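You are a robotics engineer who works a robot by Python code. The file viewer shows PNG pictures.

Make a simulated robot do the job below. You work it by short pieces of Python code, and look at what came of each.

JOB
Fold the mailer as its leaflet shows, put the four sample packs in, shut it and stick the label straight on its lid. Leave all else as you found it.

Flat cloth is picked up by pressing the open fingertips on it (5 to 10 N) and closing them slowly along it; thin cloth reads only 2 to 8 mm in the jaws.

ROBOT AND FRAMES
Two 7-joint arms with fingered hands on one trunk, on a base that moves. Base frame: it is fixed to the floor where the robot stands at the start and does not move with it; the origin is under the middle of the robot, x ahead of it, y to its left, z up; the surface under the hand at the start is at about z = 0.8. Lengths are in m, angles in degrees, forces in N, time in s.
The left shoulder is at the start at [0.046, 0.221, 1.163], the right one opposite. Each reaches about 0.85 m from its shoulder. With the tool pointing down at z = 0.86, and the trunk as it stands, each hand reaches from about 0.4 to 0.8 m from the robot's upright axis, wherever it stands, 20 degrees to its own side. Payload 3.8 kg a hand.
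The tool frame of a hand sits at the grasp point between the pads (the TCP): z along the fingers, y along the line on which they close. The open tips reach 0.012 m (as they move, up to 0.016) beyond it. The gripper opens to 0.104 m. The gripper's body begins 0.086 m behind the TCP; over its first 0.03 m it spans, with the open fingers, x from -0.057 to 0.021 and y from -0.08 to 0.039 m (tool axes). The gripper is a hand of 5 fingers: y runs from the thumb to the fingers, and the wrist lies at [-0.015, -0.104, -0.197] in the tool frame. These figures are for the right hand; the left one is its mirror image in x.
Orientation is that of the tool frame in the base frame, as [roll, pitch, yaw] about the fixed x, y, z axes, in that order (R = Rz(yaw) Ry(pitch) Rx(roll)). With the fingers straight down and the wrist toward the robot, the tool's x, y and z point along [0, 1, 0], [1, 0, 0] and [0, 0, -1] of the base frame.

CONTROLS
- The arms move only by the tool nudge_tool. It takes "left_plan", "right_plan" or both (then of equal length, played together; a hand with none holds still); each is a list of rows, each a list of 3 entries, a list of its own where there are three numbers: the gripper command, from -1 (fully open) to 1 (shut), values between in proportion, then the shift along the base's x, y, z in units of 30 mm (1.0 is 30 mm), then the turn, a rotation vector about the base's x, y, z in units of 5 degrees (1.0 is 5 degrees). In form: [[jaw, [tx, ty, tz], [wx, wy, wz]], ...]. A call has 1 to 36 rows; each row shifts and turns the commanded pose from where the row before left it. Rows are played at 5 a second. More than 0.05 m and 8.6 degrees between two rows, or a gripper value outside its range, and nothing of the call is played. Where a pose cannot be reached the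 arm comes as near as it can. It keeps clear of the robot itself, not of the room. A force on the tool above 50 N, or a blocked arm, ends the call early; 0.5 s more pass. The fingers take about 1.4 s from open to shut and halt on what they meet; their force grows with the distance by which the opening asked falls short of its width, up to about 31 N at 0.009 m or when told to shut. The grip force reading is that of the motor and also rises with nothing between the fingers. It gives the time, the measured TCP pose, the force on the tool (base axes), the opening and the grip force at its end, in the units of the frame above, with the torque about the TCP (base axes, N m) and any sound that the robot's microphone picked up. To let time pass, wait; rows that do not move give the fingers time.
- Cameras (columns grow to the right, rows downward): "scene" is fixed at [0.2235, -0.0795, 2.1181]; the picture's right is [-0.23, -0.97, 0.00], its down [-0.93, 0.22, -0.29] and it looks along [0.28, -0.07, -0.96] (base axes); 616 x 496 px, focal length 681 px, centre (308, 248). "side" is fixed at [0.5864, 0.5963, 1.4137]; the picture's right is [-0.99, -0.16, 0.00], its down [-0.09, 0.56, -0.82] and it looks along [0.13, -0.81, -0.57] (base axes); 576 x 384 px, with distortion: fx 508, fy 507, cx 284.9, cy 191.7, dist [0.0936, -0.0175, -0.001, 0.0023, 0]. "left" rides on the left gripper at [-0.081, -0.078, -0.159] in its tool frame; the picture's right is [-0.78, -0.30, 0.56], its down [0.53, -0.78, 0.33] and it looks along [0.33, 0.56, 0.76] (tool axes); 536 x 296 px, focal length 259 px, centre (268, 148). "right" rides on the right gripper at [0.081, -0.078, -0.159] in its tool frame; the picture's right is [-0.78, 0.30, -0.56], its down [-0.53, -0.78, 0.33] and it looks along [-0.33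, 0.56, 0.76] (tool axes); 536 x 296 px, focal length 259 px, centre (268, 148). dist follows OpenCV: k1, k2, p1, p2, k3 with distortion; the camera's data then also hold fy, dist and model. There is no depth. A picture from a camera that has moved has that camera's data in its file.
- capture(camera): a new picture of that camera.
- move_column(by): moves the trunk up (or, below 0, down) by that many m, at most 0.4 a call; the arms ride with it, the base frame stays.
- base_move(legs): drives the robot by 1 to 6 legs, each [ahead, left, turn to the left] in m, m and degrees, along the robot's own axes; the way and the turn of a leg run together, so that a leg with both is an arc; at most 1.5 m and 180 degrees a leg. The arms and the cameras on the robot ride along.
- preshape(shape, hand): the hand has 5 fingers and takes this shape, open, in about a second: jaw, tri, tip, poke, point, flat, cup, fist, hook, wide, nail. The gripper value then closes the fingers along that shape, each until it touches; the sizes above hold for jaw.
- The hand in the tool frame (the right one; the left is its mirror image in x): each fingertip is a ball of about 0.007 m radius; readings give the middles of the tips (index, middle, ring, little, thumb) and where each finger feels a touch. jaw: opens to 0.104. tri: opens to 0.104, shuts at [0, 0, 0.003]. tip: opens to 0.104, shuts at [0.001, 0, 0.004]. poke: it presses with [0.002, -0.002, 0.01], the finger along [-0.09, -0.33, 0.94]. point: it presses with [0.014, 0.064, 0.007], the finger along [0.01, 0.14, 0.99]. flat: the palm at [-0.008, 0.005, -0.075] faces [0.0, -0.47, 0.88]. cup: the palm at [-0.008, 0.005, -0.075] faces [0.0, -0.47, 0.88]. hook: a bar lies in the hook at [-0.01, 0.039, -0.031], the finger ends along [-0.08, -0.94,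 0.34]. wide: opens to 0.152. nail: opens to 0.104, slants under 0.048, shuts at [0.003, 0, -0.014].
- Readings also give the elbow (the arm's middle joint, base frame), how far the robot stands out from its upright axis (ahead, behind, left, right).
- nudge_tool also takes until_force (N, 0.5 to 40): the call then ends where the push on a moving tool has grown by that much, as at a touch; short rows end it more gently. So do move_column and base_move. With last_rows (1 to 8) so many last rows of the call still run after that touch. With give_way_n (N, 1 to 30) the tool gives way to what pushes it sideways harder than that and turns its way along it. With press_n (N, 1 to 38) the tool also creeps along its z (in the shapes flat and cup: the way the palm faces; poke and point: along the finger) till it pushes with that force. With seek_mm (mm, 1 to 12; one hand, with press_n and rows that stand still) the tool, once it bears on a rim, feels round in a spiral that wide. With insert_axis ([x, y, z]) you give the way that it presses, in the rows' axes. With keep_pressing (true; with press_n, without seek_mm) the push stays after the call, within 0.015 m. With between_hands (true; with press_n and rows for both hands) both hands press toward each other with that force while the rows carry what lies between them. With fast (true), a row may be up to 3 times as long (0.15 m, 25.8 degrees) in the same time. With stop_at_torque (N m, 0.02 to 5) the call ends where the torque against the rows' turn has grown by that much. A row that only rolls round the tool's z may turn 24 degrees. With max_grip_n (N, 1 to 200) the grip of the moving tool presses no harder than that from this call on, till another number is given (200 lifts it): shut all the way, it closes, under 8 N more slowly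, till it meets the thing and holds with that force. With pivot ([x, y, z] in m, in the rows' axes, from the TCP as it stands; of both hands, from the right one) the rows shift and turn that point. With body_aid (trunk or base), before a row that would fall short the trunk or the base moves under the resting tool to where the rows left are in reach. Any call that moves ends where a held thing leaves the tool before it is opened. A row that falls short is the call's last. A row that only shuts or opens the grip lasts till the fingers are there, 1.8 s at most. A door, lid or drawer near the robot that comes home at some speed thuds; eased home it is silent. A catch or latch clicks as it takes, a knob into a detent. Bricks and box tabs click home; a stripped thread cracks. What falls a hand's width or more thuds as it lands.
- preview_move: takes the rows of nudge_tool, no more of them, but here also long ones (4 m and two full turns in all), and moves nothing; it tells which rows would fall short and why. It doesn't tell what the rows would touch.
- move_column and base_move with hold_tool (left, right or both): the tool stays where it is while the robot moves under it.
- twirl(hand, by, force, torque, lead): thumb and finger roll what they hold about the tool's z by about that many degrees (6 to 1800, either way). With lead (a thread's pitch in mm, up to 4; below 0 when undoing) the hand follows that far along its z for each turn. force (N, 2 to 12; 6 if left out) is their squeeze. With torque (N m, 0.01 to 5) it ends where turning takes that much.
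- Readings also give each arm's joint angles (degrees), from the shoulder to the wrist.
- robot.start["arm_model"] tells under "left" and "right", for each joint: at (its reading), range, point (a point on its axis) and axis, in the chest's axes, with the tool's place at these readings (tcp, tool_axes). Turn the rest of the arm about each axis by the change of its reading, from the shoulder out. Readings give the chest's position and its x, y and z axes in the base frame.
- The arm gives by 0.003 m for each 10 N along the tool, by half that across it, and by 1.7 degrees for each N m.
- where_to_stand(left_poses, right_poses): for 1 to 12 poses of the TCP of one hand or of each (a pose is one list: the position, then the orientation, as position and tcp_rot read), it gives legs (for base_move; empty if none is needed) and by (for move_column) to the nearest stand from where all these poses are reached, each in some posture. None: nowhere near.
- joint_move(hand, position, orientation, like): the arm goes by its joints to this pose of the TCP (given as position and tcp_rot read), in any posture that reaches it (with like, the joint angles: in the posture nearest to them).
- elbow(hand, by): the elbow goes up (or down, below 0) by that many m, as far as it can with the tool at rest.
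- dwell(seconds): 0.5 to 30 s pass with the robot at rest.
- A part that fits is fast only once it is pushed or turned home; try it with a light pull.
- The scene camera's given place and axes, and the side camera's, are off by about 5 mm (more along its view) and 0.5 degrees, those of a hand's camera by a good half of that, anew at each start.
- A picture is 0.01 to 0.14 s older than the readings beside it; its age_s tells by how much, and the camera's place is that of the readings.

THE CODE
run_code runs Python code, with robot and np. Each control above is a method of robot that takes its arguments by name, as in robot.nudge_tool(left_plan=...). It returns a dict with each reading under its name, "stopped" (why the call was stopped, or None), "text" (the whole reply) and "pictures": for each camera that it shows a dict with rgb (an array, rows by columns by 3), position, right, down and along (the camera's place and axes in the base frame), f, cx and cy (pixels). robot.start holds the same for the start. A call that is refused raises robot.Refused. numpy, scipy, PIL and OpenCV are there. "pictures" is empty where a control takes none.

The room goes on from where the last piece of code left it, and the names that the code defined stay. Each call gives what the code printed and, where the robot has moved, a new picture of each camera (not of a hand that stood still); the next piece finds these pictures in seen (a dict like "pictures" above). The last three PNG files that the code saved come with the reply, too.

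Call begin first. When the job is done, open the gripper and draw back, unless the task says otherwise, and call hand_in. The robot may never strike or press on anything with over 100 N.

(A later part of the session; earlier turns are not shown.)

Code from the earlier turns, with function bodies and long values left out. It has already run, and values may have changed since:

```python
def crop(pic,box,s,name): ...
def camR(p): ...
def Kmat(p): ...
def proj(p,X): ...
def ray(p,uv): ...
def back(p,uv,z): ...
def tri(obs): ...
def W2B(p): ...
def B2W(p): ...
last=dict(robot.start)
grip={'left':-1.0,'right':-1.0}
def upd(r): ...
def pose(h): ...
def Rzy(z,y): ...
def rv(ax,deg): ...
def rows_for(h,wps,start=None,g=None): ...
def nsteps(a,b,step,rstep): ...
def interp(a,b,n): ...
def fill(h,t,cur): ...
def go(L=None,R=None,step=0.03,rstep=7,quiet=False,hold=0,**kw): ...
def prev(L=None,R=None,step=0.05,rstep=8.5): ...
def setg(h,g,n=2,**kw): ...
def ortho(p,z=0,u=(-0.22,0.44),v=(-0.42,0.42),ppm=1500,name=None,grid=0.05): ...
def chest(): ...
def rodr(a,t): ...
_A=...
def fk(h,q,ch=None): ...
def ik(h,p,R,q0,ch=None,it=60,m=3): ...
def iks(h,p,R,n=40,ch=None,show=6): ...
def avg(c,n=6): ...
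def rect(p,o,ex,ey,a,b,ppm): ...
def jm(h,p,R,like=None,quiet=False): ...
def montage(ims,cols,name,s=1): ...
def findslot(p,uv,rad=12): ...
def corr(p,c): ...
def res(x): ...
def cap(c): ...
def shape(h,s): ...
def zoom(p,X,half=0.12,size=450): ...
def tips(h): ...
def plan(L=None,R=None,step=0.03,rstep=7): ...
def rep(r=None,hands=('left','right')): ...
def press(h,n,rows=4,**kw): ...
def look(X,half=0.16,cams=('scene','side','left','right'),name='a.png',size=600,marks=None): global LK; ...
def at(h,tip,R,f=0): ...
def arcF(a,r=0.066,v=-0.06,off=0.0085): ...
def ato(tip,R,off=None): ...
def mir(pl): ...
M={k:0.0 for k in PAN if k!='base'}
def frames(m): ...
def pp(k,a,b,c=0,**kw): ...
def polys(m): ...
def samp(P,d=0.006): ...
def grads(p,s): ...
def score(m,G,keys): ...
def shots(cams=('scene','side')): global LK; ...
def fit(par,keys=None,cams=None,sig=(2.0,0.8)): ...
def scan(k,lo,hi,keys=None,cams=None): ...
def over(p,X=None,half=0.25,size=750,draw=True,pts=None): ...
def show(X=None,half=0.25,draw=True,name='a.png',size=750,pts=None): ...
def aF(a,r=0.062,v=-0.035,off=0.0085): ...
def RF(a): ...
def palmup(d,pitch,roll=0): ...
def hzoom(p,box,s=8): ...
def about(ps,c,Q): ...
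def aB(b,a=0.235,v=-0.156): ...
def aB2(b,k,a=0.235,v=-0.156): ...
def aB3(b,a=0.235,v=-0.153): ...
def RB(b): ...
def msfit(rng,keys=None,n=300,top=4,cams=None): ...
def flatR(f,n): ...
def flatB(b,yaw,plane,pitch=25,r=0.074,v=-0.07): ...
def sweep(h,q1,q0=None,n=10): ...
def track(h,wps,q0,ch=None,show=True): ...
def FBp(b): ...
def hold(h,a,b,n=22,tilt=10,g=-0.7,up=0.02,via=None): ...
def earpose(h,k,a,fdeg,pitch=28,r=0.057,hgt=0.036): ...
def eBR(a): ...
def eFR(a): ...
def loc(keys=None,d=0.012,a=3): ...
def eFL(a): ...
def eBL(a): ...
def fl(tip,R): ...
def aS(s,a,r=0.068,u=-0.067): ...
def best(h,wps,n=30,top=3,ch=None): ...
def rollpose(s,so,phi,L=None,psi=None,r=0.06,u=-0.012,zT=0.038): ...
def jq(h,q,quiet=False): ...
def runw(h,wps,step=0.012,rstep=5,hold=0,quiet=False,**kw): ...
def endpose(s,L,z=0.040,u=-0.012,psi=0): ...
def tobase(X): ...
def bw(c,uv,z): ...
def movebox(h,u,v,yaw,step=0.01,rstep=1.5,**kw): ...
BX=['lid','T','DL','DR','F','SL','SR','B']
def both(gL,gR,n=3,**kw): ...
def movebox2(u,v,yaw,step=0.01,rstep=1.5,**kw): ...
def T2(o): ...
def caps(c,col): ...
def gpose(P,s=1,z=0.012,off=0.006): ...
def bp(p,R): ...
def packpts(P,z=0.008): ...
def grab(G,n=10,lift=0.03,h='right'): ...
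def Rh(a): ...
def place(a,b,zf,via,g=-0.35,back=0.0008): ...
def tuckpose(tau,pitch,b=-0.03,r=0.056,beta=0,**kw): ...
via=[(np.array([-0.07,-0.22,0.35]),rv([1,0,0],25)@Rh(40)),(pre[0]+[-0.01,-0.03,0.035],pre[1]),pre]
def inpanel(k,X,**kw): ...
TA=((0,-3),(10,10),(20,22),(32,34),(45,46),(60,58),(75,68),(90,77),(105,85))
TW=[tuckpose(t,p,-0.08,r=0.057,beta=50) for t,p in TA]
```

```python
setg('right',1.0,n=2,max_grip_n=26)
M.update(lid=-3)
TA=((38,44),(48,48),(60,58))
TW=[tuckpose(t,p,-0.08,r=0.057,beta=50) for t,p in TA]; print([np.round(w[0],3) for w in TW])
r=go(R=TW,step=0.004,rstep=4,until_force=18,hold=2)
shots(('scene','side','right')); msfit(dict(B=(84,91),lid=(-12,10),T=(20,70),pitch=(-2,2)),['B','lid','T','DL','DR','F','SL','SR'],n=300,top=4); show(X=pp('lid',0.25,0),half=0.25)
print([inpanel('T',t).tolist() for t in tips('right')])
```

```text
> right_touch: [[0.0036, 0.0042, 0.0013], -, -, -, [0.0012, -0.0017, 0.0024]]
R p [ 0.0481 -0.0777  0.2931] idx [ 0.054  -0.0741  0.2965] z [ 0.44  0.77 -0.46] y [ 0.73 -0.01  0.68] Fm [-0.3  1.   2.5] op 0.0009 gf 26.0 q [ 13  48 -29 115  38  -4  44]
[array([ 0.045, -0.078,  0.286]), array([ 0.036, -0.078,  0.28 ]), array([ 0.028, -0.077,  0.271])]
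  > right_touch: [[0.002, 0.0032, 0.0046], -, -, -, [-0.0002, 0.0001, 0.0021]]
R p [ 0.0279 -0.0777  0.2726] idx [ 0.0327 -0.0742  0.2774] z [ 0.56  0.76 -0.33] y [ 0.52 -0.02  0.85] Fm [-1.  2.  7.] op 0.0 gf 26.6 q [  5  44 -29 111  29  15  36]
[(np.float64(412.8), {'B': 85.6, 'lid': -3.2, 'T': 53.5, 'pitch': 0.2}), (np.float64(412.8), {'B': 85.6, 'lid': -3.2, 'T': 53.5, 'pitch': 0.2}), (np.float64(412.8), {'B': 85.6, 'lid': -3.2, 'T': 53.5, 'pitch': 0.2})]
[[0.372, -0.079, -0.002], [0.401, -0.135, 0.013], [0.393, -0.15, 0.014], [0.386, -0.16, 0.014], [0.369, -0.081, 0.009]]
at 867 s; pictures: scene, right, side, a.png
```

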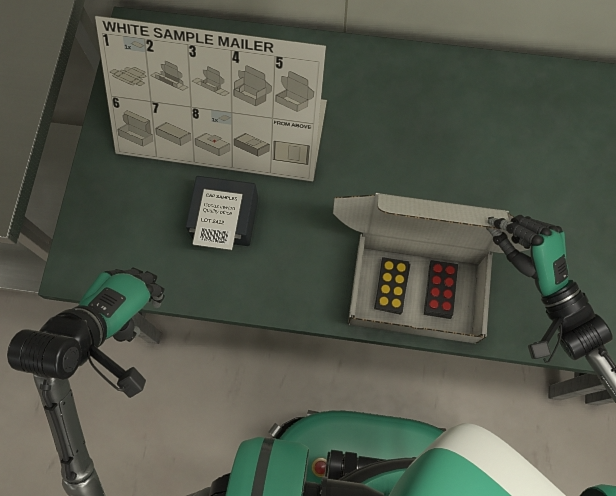

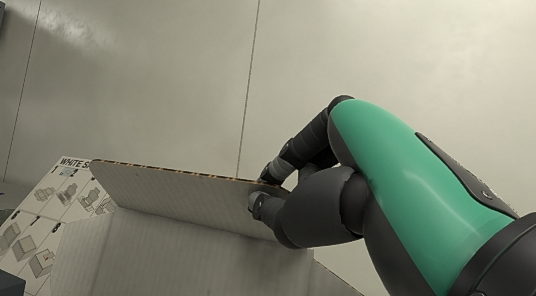

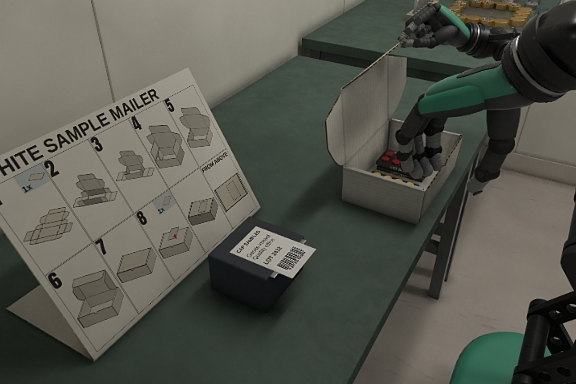

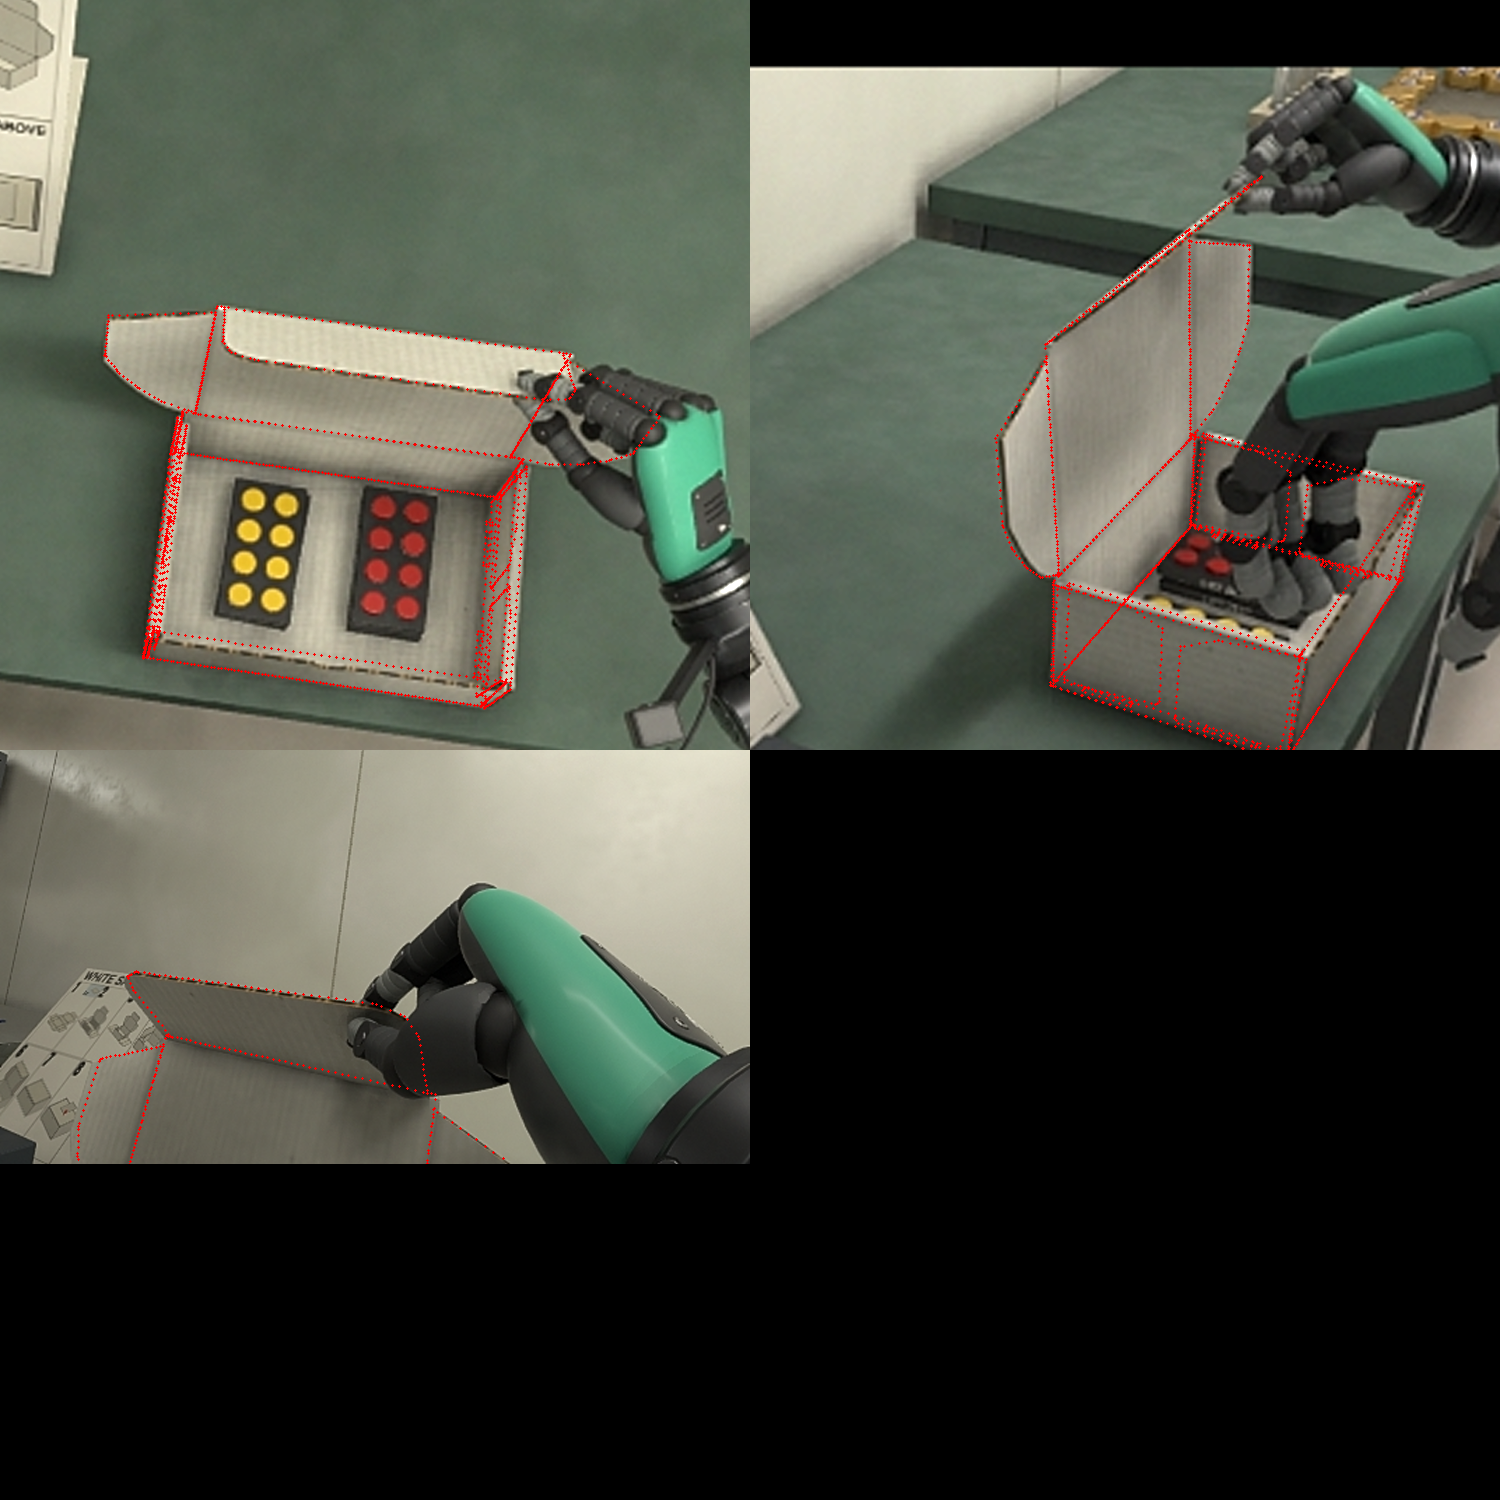

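```python
M.update(u=-0.035,pitch=0,lid=-4.5)
TA=((70,66),(82,74),(92,80),(102,86))
TW=[tuckpose(t,p,-0.08,r=0.057,beta=50) for t,p in TA]; print([np.round(w[0],3) for w in TW])
r=go(R=TW,step=0.005,rstep=4,until_force=10,hold=2)
shots(('scene','side','right')); msfit(dict(B=(84,91),lid=(-12,10),T=(80,115)),['B','lid','T','DL','DR','F','SL','SR'],n=300,top=3)
print([inpanel('T',t).tolist() for t in tips('right')])
show(X=pp('lid',0.25,0),half=0.25)
```

```text
[array([ 0.021, -0.077,  0.263]), array([ 0.016, -0.077,  0.252]), array([ 0.014, -0.077,  0.242]), array([ 0.014, -0.077,  0.231])]
  > right_touch: [[-0.0001, 0.0008, 0.0042], -, -, -, [-0.0008, -0.0026, 0.0013]]
R p [ 0.0132 -0.0769  0.2288] idx [ 0.0145 -0.0729  0.2326] z [ 0.65  0.76 -0.05] y [ 0.07 -0.    1.  ] Fm [-0.9  1.6  3.7] op 0.0 gf 25.8 q [  8  35 -36  88  15  52  26]
[(np.float64(428.0), {'B': 82.3, 'lid': -0.7, 'T': 100.8}), (np.float64(428.0), {'B': 82.3, 'lid': -0.7, 'T': 100.8}), (np.float64(422.9), {'B': 82.4, 'lid': -0.9, 'T': 102.7})]
[[0.374, -0.078, -0.001], [0.407, -0.134, 0.0], [0.399, -0.149, 0.004], [0.393, -0.16, 0.006], [0.374, -0.082, 0.01]]
at 870 s; pictures: scene, right, side, a.png
```

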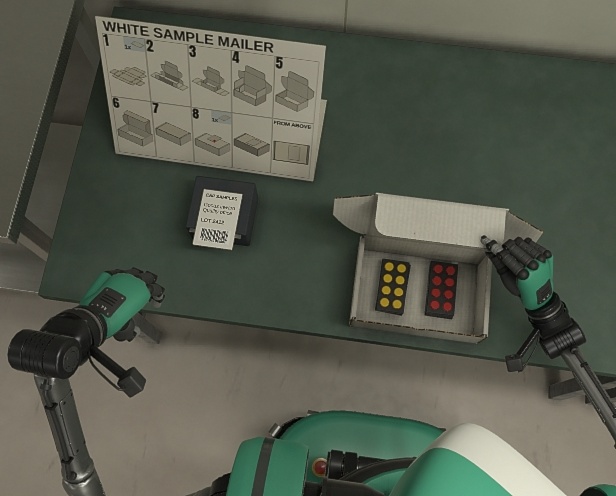

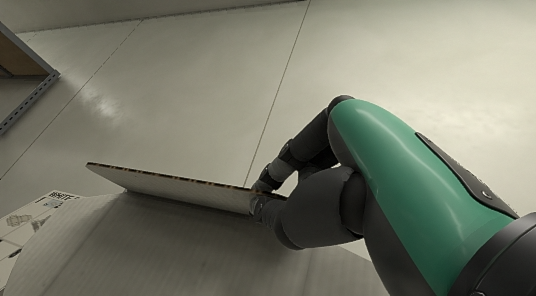

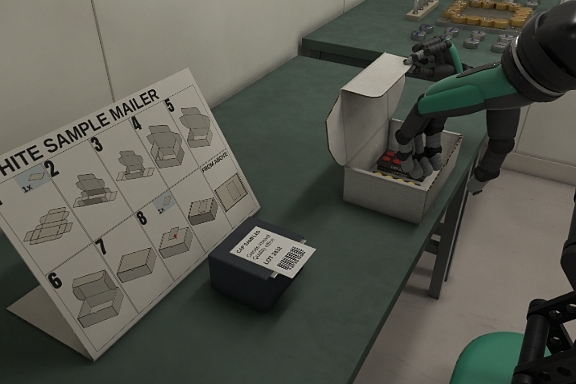

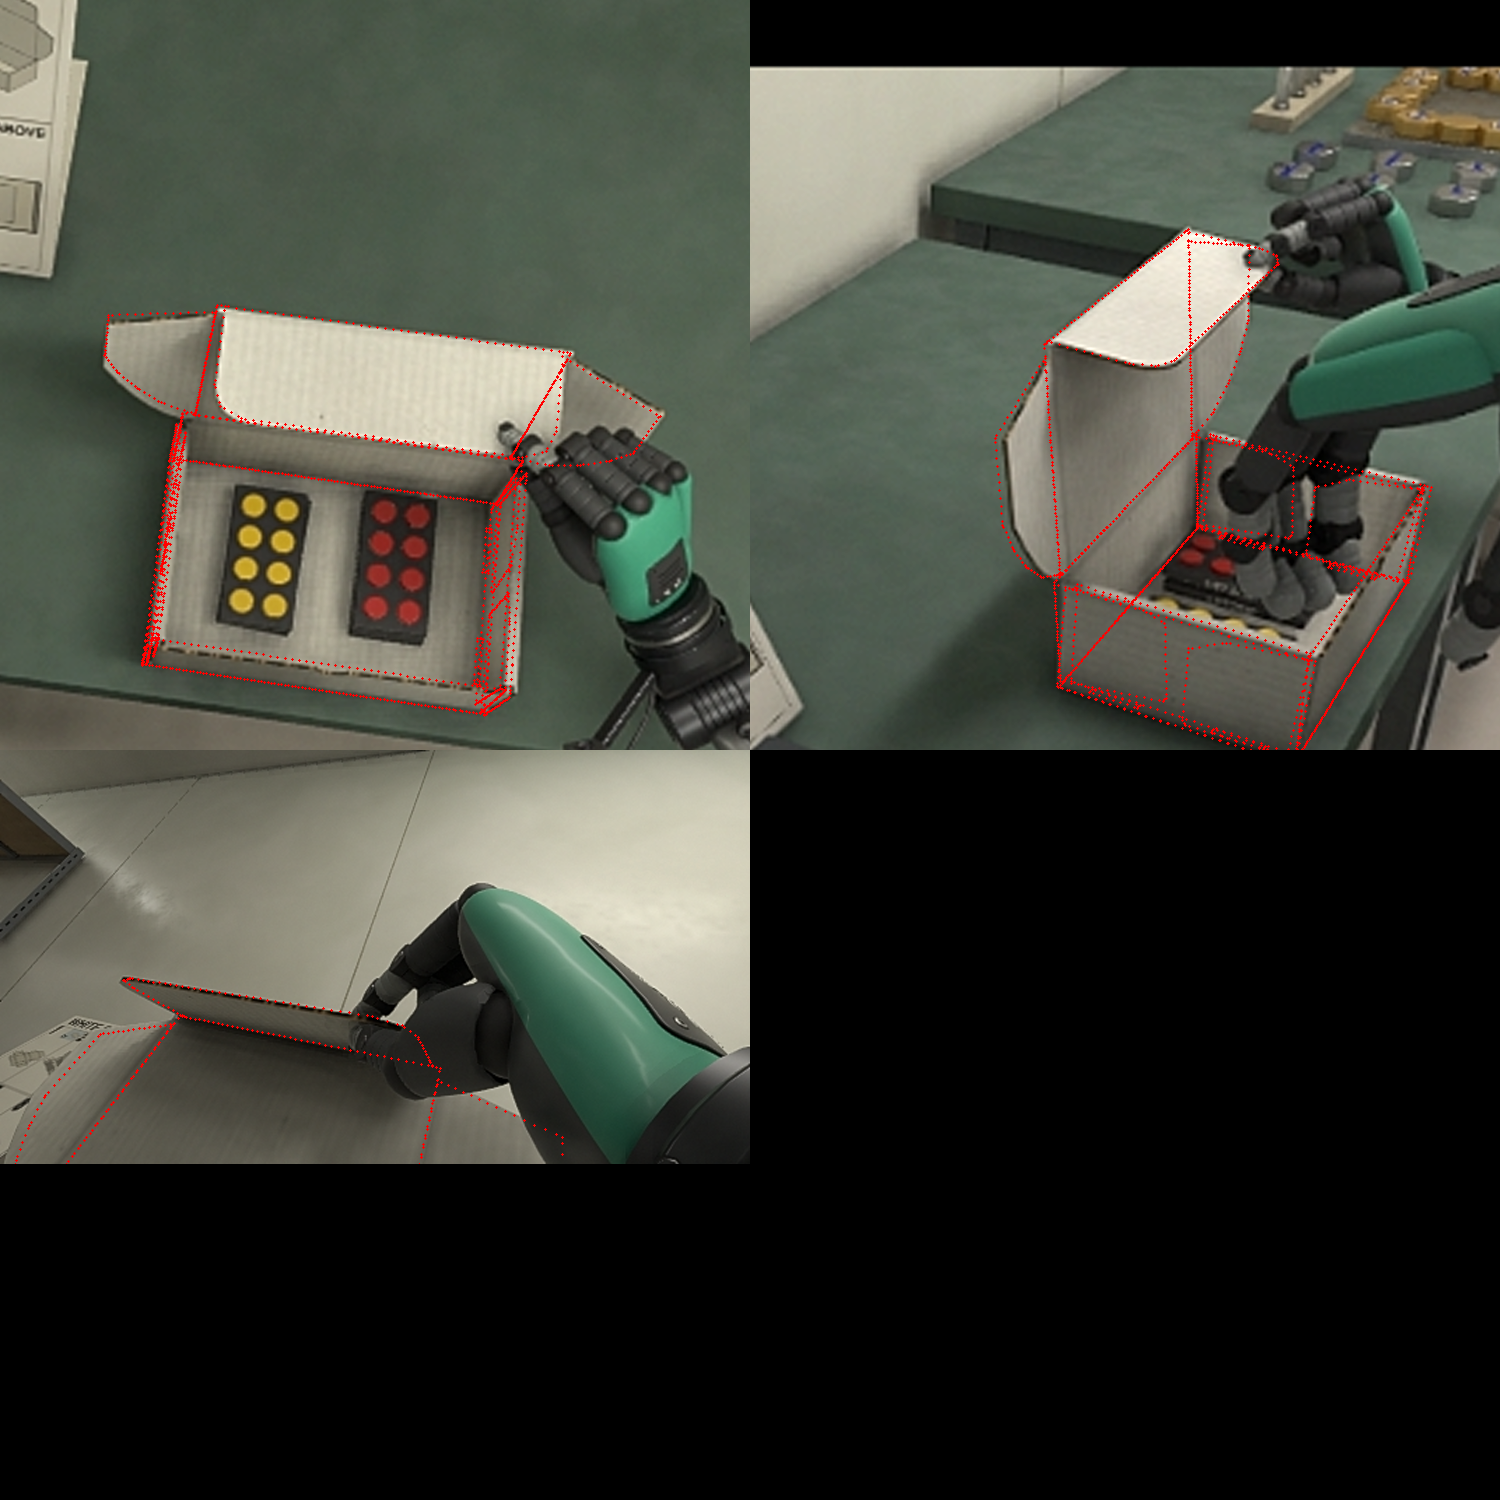

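```python
M.update(B=85,lid=-4.5)
TW=[tuckpose(t,p,-0.08,r=0.059,beta=50) for t,p in ((90,80),(78,72),(68,65))]
r=go(R=TW,step=0.008,rstep=5,hold=1)
setg('right',0.1,n=3,max_grip_n=200)
p,R=pose('right')
go(R=[p-R[:,2]*0.05,p-R[:,2]*0.12+[0,-0.05,0]])
pl,Rl=pose('left')
shots(('scene','side','right','left')); loc(BX[4:],0.005,1.5); msfit(dict(B=(84,91),lid=(-12,5),T=(50,80),DL=(-3,10),DR=(10,22)),['B','lid','T','DL','DR','F','SL','SR'],n=300,top=3)
show(X=pp('lid',0.22,0),half=0.25)
```

```text
> right_touch: [[0.0027, 0.0004, 0.0032], -, -, -, [-0.0014, -0.0028, 0.003]]
R p [ 0.0247 -0.0778  0.2656] idx [ 0.0273 -0.0738  0.2687] z [ 0.59  0.76 -0.28] y [0.43 0.   0.9 ] F [ 0.8  0.7 -1. ] op 0.0 gf 25.9 q [  5  43 -30 108  26  23  33]
R p [ 0.0246 -0.0778  0.266 ] idx [ 0.0403 -0.0745  0.2918] z [ 0.59  0.76 -0.28] y [0.42 0.   0.91] Fm [ 0.1 -0.1 -0.5] op 0.0469 gf 0.0 q [  5  43 -30 108  26  23  33]
R p [-0.0452 -0.2192  0.3005] idx [-0.0294 -0.2159  0.3262] z [ 0.59  0.76 -0.28] y [0.42 0.01 0.91] F [ 0.5 -0.5 -0.7] op 0.0469 gf 0.1 q [-33  68   3 117  37  40  40]
[(np.float64(231.6), {'u': -0.0296, 'v': 0.0034, 'yaw': 1.0}), (np.float64(231.6), {'u': -0.0297, 'v': 0.0034, 'yaw': 1.0}), (np.float64(231.6), {'u': -0.0297, 'v': 0.0034, 'yaw': 1.0})]
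[(np.float64(537.7), {'B': 88.2, 'lid': -8.0, 'T': 67.4, 'DL': 2.6, 'DR': 15.6}), (np.float64(537.7), {'B': 88.1, 'lid': -7.9, 'T': 67.4, 'DL': 2.6, 'DR': 15.7}), (np.float64(537.7), {'B': 88.2, 'lid': -8.0, 'T': 67.4, 'DL': 2.6, 'DR': 15.6})]
at 876 s; pictures: scene, right, side, a.png
```

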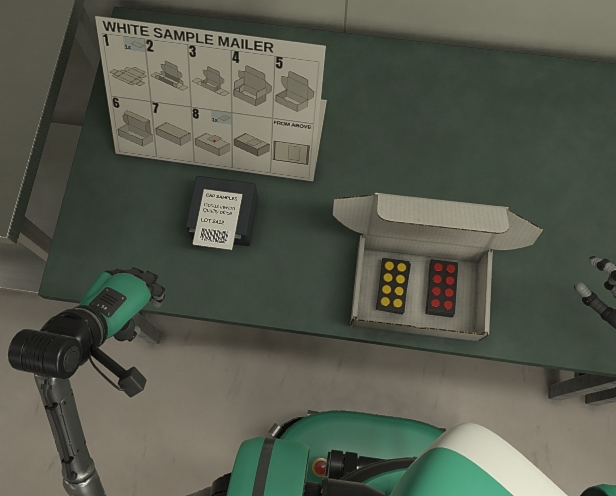

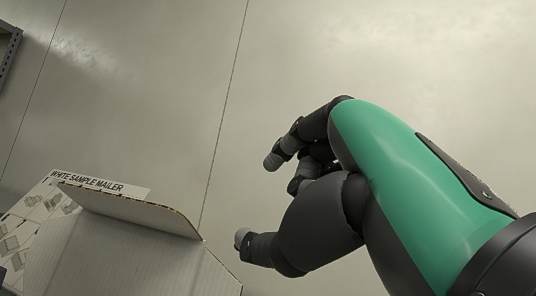

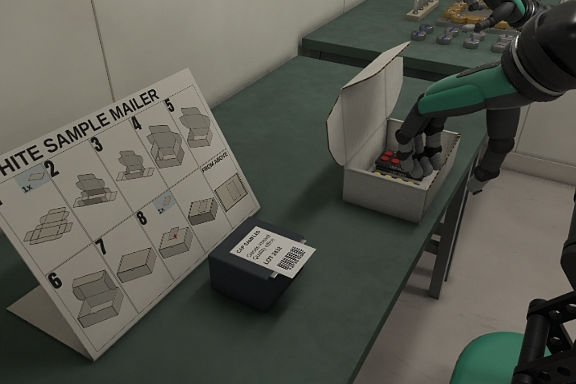

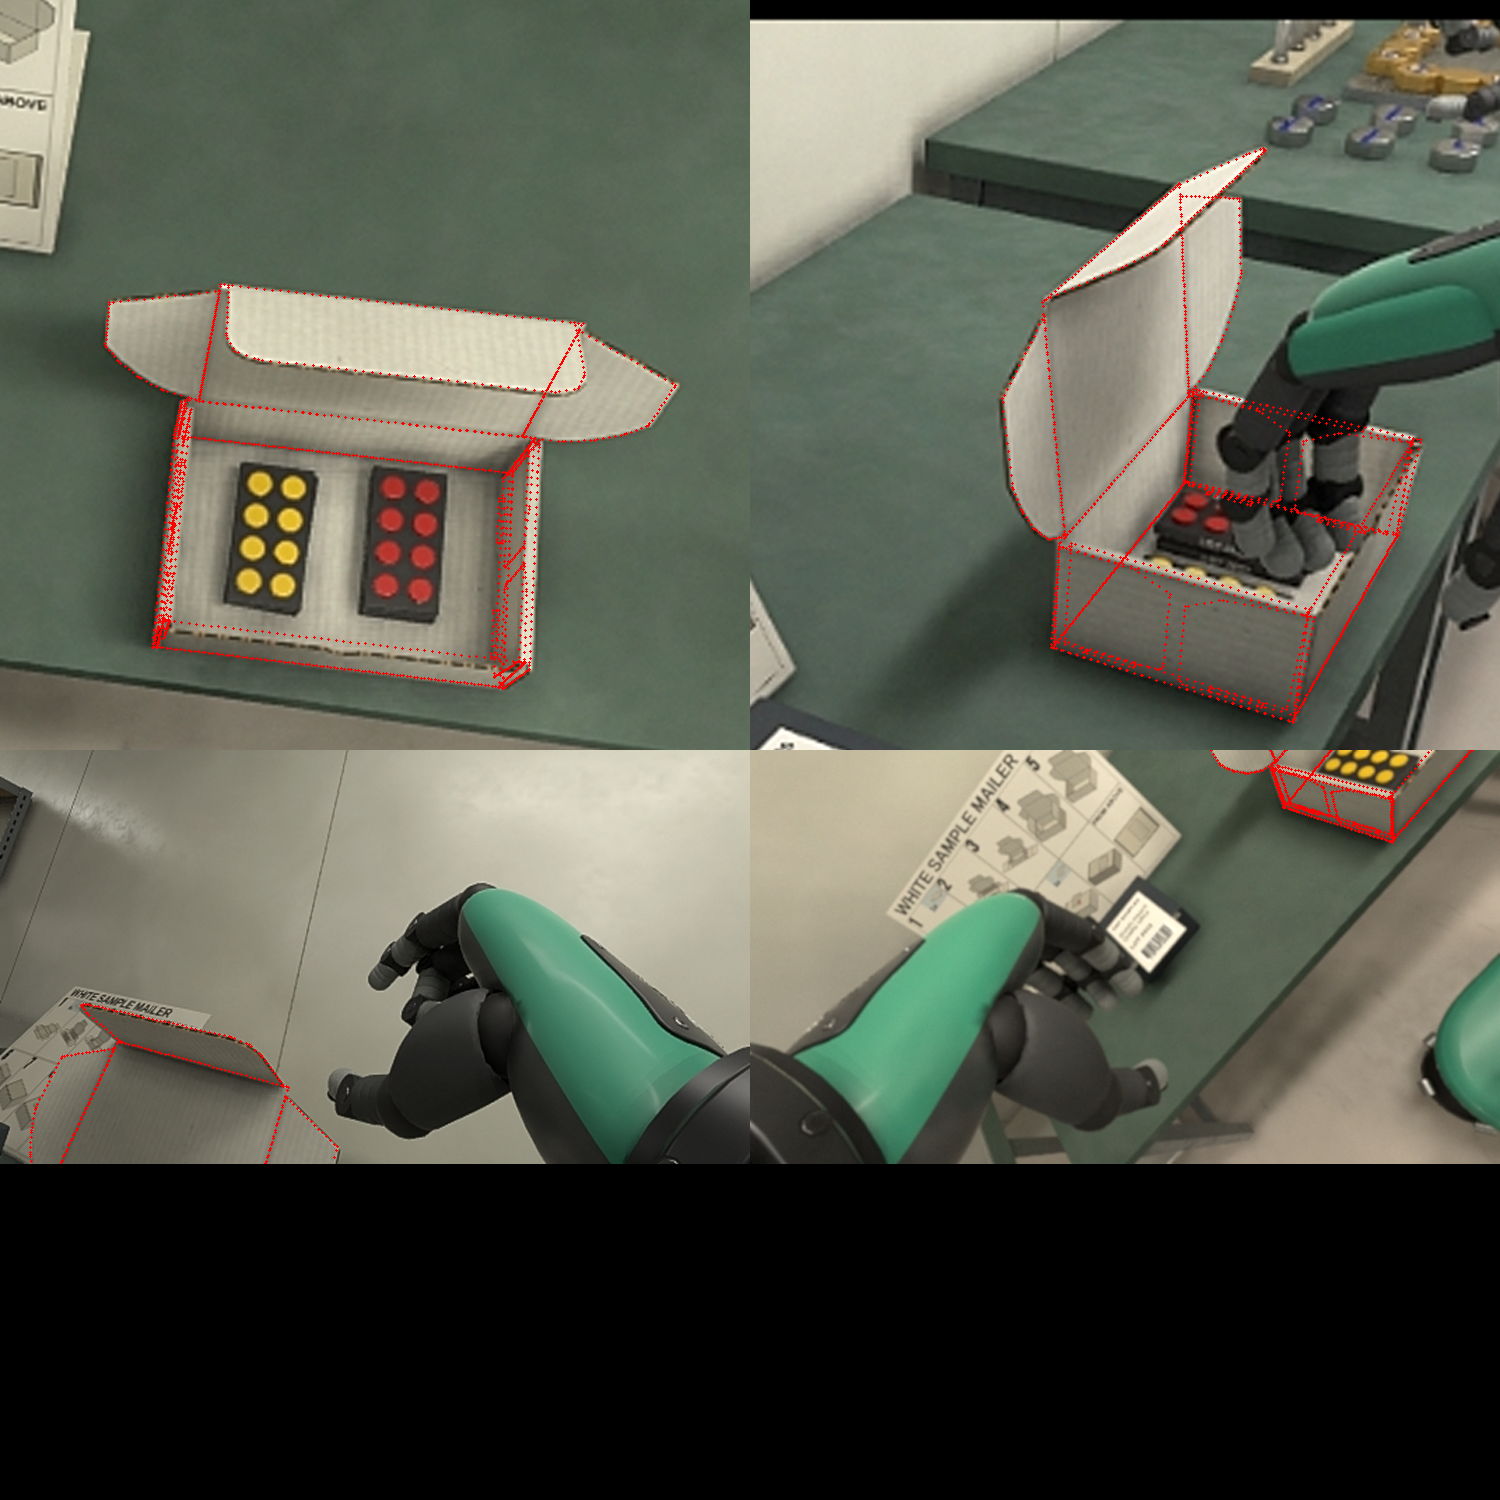

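```python
scan('F',80,95,['F'],['scene','side'])
fit(['u','v','yaw','B','lid','F'],['B','lid','T','DL','DR','F','SL','SR'])
def handR(s,yaw,**kw):
    # handshake frame in the lid's frame: s=+1 left hand; yaw>0 swings the wrist toward the robot
    Rl=frames({**M,**kw})['lid'][0]; a=np.radians(yaw)
    z=np.array([0,-s*np.cos(a),-np.sin(a)]); y=np.array([0,s*np.sin(a),-np.cos(a)])
    return Rzy(Rl@z,Rl@y)
def pinchpose(s,th,yaw,r=0.056,a=0.262,dz=0):
    k='DL' if s>0 else 'DR'; R=handR(s,yaw); P=pp(k,a,s*(0.1125+r),0,**{k:th})
    return (P-R@np.array([0,0,0.0035])+[0,0,dz],R)
def thumbpose(s,th,yaw,gap=0.0,r=0.053,a=0.258):
    k='DL' if s>0 else 'DR'; R=handR(s,yaw); T=pp(k,a,s*(0.1125+r),-0.0085,**{k:th})
    Rl,tl=frames(M)['lid']; c=((T-tl)@Rl)[2]; L=(c+0.0085+gap)/np.cos(np.radians(yaw))
    return (T+R@np.array([0,L/2,-0.003]),R,float(np.clip(1-2*(L-0.015)/0.104,-1,1)))
print(handR(-1,0).round(2))
t0,Rc=chest()
for dz in (0,-0.06):
    for h,s in (('right',-1),):
        w1=[pinchpose(s,t,y) for t,y in ((5,12),(40,35),(95,62))]; w2=[thumbpose(s,t,y,g)[:2] for t,y,g in ((55,-15,0.006),(90,-15,0.004),(130,0,0))]
        print(dz,h); best(h,w1+w2,n=14,top=3,ch=(t0+[0,0,dz],Rc))
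```

```text
F 89.0
{'u': -0.0294, 'v': 0.0034, 'yaw': 1.0, 'B': 88.3, 'lid': -8.1, 'F': 88.8}
[[ 0.17  0.99 -0.02]
 [ 0.    0.02  1.  ]
 [ 0.99 -0.17  0.  ]]
0 right
  m 3 [ 43  61 -77  88  38  25 121] -> [ 45  52 -77  84  19  27 137] elbow z 0.2
  m 3 [ 20 -19  43  88  57 -82   7] -> [ 45  52 -77  84  19  27 137] elbow z 0.2
  m 3 [  91   51 -144   88   85   47  101] -> [  68   51 -110   84   53   35  116] elbow z 0.37
-0.06 right
  m 4 [ 101   58 -143   98   81   39  102] -> [  74   57 -108   94   51   28  120] elbow z 0.33
  m 3 [ 49  68 -78  98  40  19 124] -> [ 59  58 -89  94  31  23 133] elbow z 0.14
  m 3 [ 19 -17  37  98  57 -82  18] -> [ 59  58 -89  94  31  23 133] elbow z 0.14
at 876 s; pictures: none, as the robot has not moved
```

```python
print(_A['right'][5].T)
def handR(s,yaw,beta=0,**kw):
    Rl=frames({**M,**kw})['lid'][0]; a=np.radians(yaw); b=np.radians(beta)
    z=np.array([0,-s*np.cos(a),-np.sin(a)])*np.cos(b)+np.array([-np.sin(b),0,0]); y=np.array([0,s*np.sin(a),-np.cos(a)])
    return Rzy(Rl@z,Rl@y)
print(frames(M)['lid'][0].round(2), pp('DR',0.26,-0.16,0,DR=90), handR(-1,45).round(2))
```

```text
[[ -66.  -23. -147.    2. -164. -115. -172.]
 [ 170.  147.  147.  144.  164.  115.  172.]]
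[[ 0.17 -0.02 -0.99]
 [ 0.    1.   -0.02]
 [ 0.99  0.    0.17]] [ 0.0247 -0.1082  0.1906] [[ 0.17  0.71  0.68]
 [ 0.   -0.69  0.72]
 [ 0.99 -0.12 -0.12]]
at 876 s; pictures: none, as the robot has not moved
```

```python
def pinchpose(s,th,yaw,beta=0,r=0.056,a=0.262,dz=0):
    k='DL' if s>0 else 'DR'; R=handR(s,yaw,beta); P=pp(k,a,s*(0.1125+r),0,**{k:th})
    return (P-R@np.array([0,0,0.0035])+[0,0,dz],R)
def thumbpose(s,th,yaw,gap=0.0,beta=0,r=0.053,a=0.258):
    k='DL' if s>0 else 'DR'; R=handR(s,yaw,beta); T=pp(k,a,s*(0.1125+r),-0.0085,**{k:th})
    Rl,tl=frames(M)['lid']; c=((T-tl)@Rl)[2]; L=(c+0.0085+gap)/np.cos(np.radians(yaw))
    return (T+R@np.array([0,L/2,-0.003]),R,float(np.clip(1-2*(L-0.015)/0.104,-1,1)))
for beta in (0,20,35):
    w1=[pinchpose(-1,t,y,beta) for t,y in ((5,12),(40,35),(95,62))]; w2=[thumbpose(-1,t,y,g,beta)[:2] for t,y,g in ((55,-15,0.006),(90,-15,0.004),(130,0,0))]
    print(beta,'ph1'); best('right',w1,n=14,top=3); print('ph2'); best('right',w2,n=14,top=2)
```

```text
0 ph1
  m 3 [ 43  61 -77  88  38  25 121] -> [-24 -20  -9 117 -51 -14 118] elbow z 0.2
  m 3 [ 20 -19  43  88  57 -82   7] -> [-24 -20  -9 117 -51 -14 118] elbow z 0.21
  m 3 [  91   51 -144   88   85   47  101] -> [  62   44 -111  117  150   90   22] elbow z 0.37
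ph2
  m 21 [ 32  36 -38  59 143 -62  -7] -> [ 17  37 -32  84 133 -33   0] elbow z 0.26
  m 18 [ 54  45 -84  59   5  58 154] -> [ 46  52 -79  84  21  27 135] elbow z 0.35
20 ph1
  m 19 [ 20  55 -35  96 100 -23  35] -> [-10   7 -24 125 -37 -58 116] elbow z 0.2
  m 6 [ 57  66 -85  96 -12   8 166] -> [ 17  40 -53 124 -25 -78 150] elbow z 0.26
  m 3 [  44   65  -68   96  -44   11 -167] -> [  83   43 -120  124   -1  -88 -167] elbow z 0.44
ph2
  m 42 [ 34  41 -37  70 122 -58   1] -> [ 29  48 -45  93 107 -28  26] elbow z 0.3
  m 19 [ 30   0  24  70  60 -95   2] -> [ 13  -4  13  93  56 -76  17] elbow z 0.21
35 ph1
  m 18 [ 24  54 -33 100  73 -37  54] -> [ 14  28 -41 124 -17 -87 124] elbow z 0.23
  m 5 [ 103   59 -135  100    6    1  158] -> [ 72  46 -99 124  12 -89 167] elbow z 0.41
  m 3 [ 19 -12  25 100  31 -86  13] -> [-10 -20 -15 124 -39 -64  80] elbow z 0.21
ph2
  m 47 [ 36  42 -35  78 103 -58   9] -> [ 32  47 -43  97  79 -39  45] elbow z 0.31
  m 23 [ 28   7  12  78  58 -91   4] -> [ 16   0   6  97  45 -79  21] elbow z 0.21
at 876 s; pictures: none, as the robot has not moved
```

```python
G0={h:pinchpose(s,M['DL' if s>0 else 'DR'],y,20) for h,s,y in (('left',1,12),('right',-1,18))}
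Q={}
for h in G0:
    p,R=G0[h]; Q[h],e=ik(h,p-R[:,2]*0.075,R,[20,55,-35,96,100,-23,35]); print(h,np.round(Q[h]),e); sweep(h,Q[h],n=8)
```

```text
left [ 11.  63. -24.  98. 115. -27.  25.] 0.00023450295651479113
0.0 tip [-0.18  0.42  0.32] tcp [-0.2   0.44  0.32] cam [-0.3   0.39  0.48] wr [-0.29  0.49  0.52] el [-0.51  0.42  0.28]
0.1 tip [-0.12  0.38  0.32] tcp [-0.15  0.39  0.32] cam [-0.26  0.38  0.48] wr [-0.25  0.48  0.5 ] el [-0.49  0.43  0.29]
0.2 tip [-0.08  0.33  0.32] tcp [-0.1   0.35  0.32] cam [-0.22  0.36  0.48] wr [-0.2   0.47  0.48] el [-0.47  0.44  0.29]
0.4 tip [-0.05  0.29  0.32] tcp [-0.07  0.3   0.32] cam [-0.18  0.35  0.47] wr [-0.16  0.45  0.45] el [-0.45  0.45  0.3 ]
0.5 tip [-0.02  0.25  0.32] tcp [-0.04  0.27  0.31] cam [-0.14  0.34  0.46] wr [-0.13  0.44  0.43] el [-0.44  0.46  0.31]
0.6 tip [0.01 0.23 0.31] tcp [-0.01  0.24  0.3 ] cam [-0.1   0.33  0.45] wr [-0.11  0.42  0.4 ] el [-0.42  0.46  0.32]
0.8 tip [0.04 0.22 0.28] tcp [0.01 0.23 0.28] cam [-0.07  0.33  0.43] wr [-0.09  0.41  0.36] el [-0.41  0.47  0.33]
0.9 tip [0.06 0.22 0.25] tcp [0.03 0.23 0.25] cam [-0.05  0.33  0.4 ] wr [-0.08  0.4   0.33] el [-0.4   0.47  0.34]
1.0 tip [0.08 0.25 0.21] tcp [0.05 0.25 0.21] cam [-0.03  0.35  0.36] wr [-0.08  0.41  0.29] el [-0.4   0.48  0.35]
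right [  8.  70. -26. 105. 108. -17.  37.] 3.048090966909755e-05
0.0 tip [-0.03 -0.22  0.33] tcp [-0.04 -0.22  0.3 ] cam [-0.23 -0.29  0.3 ] wr [-0.19 -0.38  0.26] el [-0.48 -0.49  0.38]
0.1 tip [ 0.01 -0.23  0.31] tcp [-0.01 -0.24  0.29] cam [-0.2  -0.29  0.31] wr [-0.18 -0.38  0.26] el [-0.47 -0.49  0.38]
0.2 tip [ 0.03 -0.25  0.3 ] tcp [ 0.01 -0.25  0.28] cam [-0.17 -0.29  0.32] wr [-0.17 -0.38  0.26] el [-0.46 -0.49  0.38]
0.4 tip [ 0.05 -0.26  0.28] tcp [ 0.03 -0.26  0.26] cam [-0.15 -0.3   0.33] wr [-0.16 -0.38  0.27] el [-0.45 -0.49  0.37]
0.5 tip [ 0.07 -0.27  0.26] tcp [ 0.04 -0.26  0.25] cam [-0.13 -0.3   0.34] wr [-0.15 -0.38  0.27] el [-0.44 -0.49  0.37]
0.6 tip [ 0.08 -0.27  0.24] tcp [ 0.05 -0.26  0.23] cam [-0.1  -0.31  0.35] wr [-0.14 -0.38  0.28] el [-0.43 -0.49  0.37]
0.8 tip [ 0.08 -0.26  0.22] tcp [ 0.05 -0.25  0.22] cam [-0.08 -0.31  0.35] wr [-0.13 -0.38  0.28] el [-0.42 -0.49  0.37]
0.9 tip [ 0.08 -0.25  0.21] tcp [ 0.05 -0.24  0.22] cam [-0.06 -0.32  0.36] wr [-0.11 -0.38  0.29] el [-0.41 -0.49  0.38]
1.0 tip [ 0.07 -0.24  0.21] tcp [ 0.04 -0.23  0.22] cam [-0.04 -0.33  0.37] wr [-0.1  -0.38  0.3 ] el [-0.4  -0.49  0.38]
at 876 s; pictures: none, as the robot has not moved
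```

```python
shape('left','tip'); grip['left']=0.1; grip['right']=0.1
for h in G0:
    p,R=G0[h]; Q[h],e=ik(h,p-R[:,2]*0.11,R,Q[h]-np.array([0,10,0,0,0,10,0])); jq(h,Q[h])
go(L=(G0['left'][0]-G0['left'][1][:,2]*0.04,G0['left'][1]),R=(G0['right'][0]-G0['right'][1][:,2]*0.04,G0['right'][1]),hold=3,until_force=4)
shots(('scene','side','right','left')); show(X=pp('lid',0.22,0),half=0.27)
for h,s in (('left',1),('right',-1)):
    track(h,[pinchpose(s,t,y,20) for t,y in ((10,15),(40,35),(70,52),(95,62))],last[h+'_joint angles'])
```

```text
L p [0.0473 0.2784 0.2272] idx [0.1033 0.2893 0.2159] z [ 0.15 -0.92 -0.37] y [ 0.96  0.22 -0.17] F [-0.2  0.3  0. ] op 0.0987 gf 0.1 q [  5  61 -12  96 114 -35  23]
R p [ 0.0346 -0.264   0.2307] idx [ 0.0637 -0.2688  0.2235] z [ 0.21  0.9  -0.39] y [ 0.94 -0.29 -0.17] F [-0.3  0.8  0.1] op 0.0469 gf 0.1 q [ -4  69 -10 105 113 -23  31]
L p [0.0585 0.2131 0.202 ] idx [0.0878 0.2161 0.1954] z [ 0.15 -0.91 -0.37] y [ 0.96  0.23 -0.17] Fm [ 0.1 -0.1  0.1] op 0.047 gf 0.1 q [ 13  57 -25  98 101 -26  34]
R p [ 0.0474 -0.1988  0.2018] idx [ 0.0765 -0.2037  0.1947] z [ 0.21  0.9  -0.39] y [ 0.94 -0.29 -0.16] Fm [ 0.1 -0.2  0. ] op 0.0469 gf 0.1 q [ 12  65 -30 105  91 -16  51]
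[ 16  57 -34 102  83 -18  53] err 0.0002 el [-0.38  0.46  0.33]
[ -6  38 -14 121  16 -37 102] err 0.0000 el [-0.45  0.4   0.25]
[-12  16 -17 127 -19 -52 109] err 0.0001 el [-0.48  0.3   0.2 ]
[-12   4 -24 125 -40 -58 115] err 0.0000 el [-0.49  0.23  0.19]
worst margin 16.8
[ 17  56 -34 100  89 -20  47] err 0.0000 el [-0.37 -0.45  0.32]
[ -4  41 -15 119  18 -35 102] err 0.0000 el [-0.44 -0.4   0.26]
[-10  19 -17 127 -16 -51 110] err 0.0001 el [-0.47 -0.3   0.21]
[-10   7 -24 125 -37 -58 116] err 0.0000 el [-0.48 -0.24  0.19]
worst margin 17.4
at 885 s; pictures: scene, right, left, side, a.png
```

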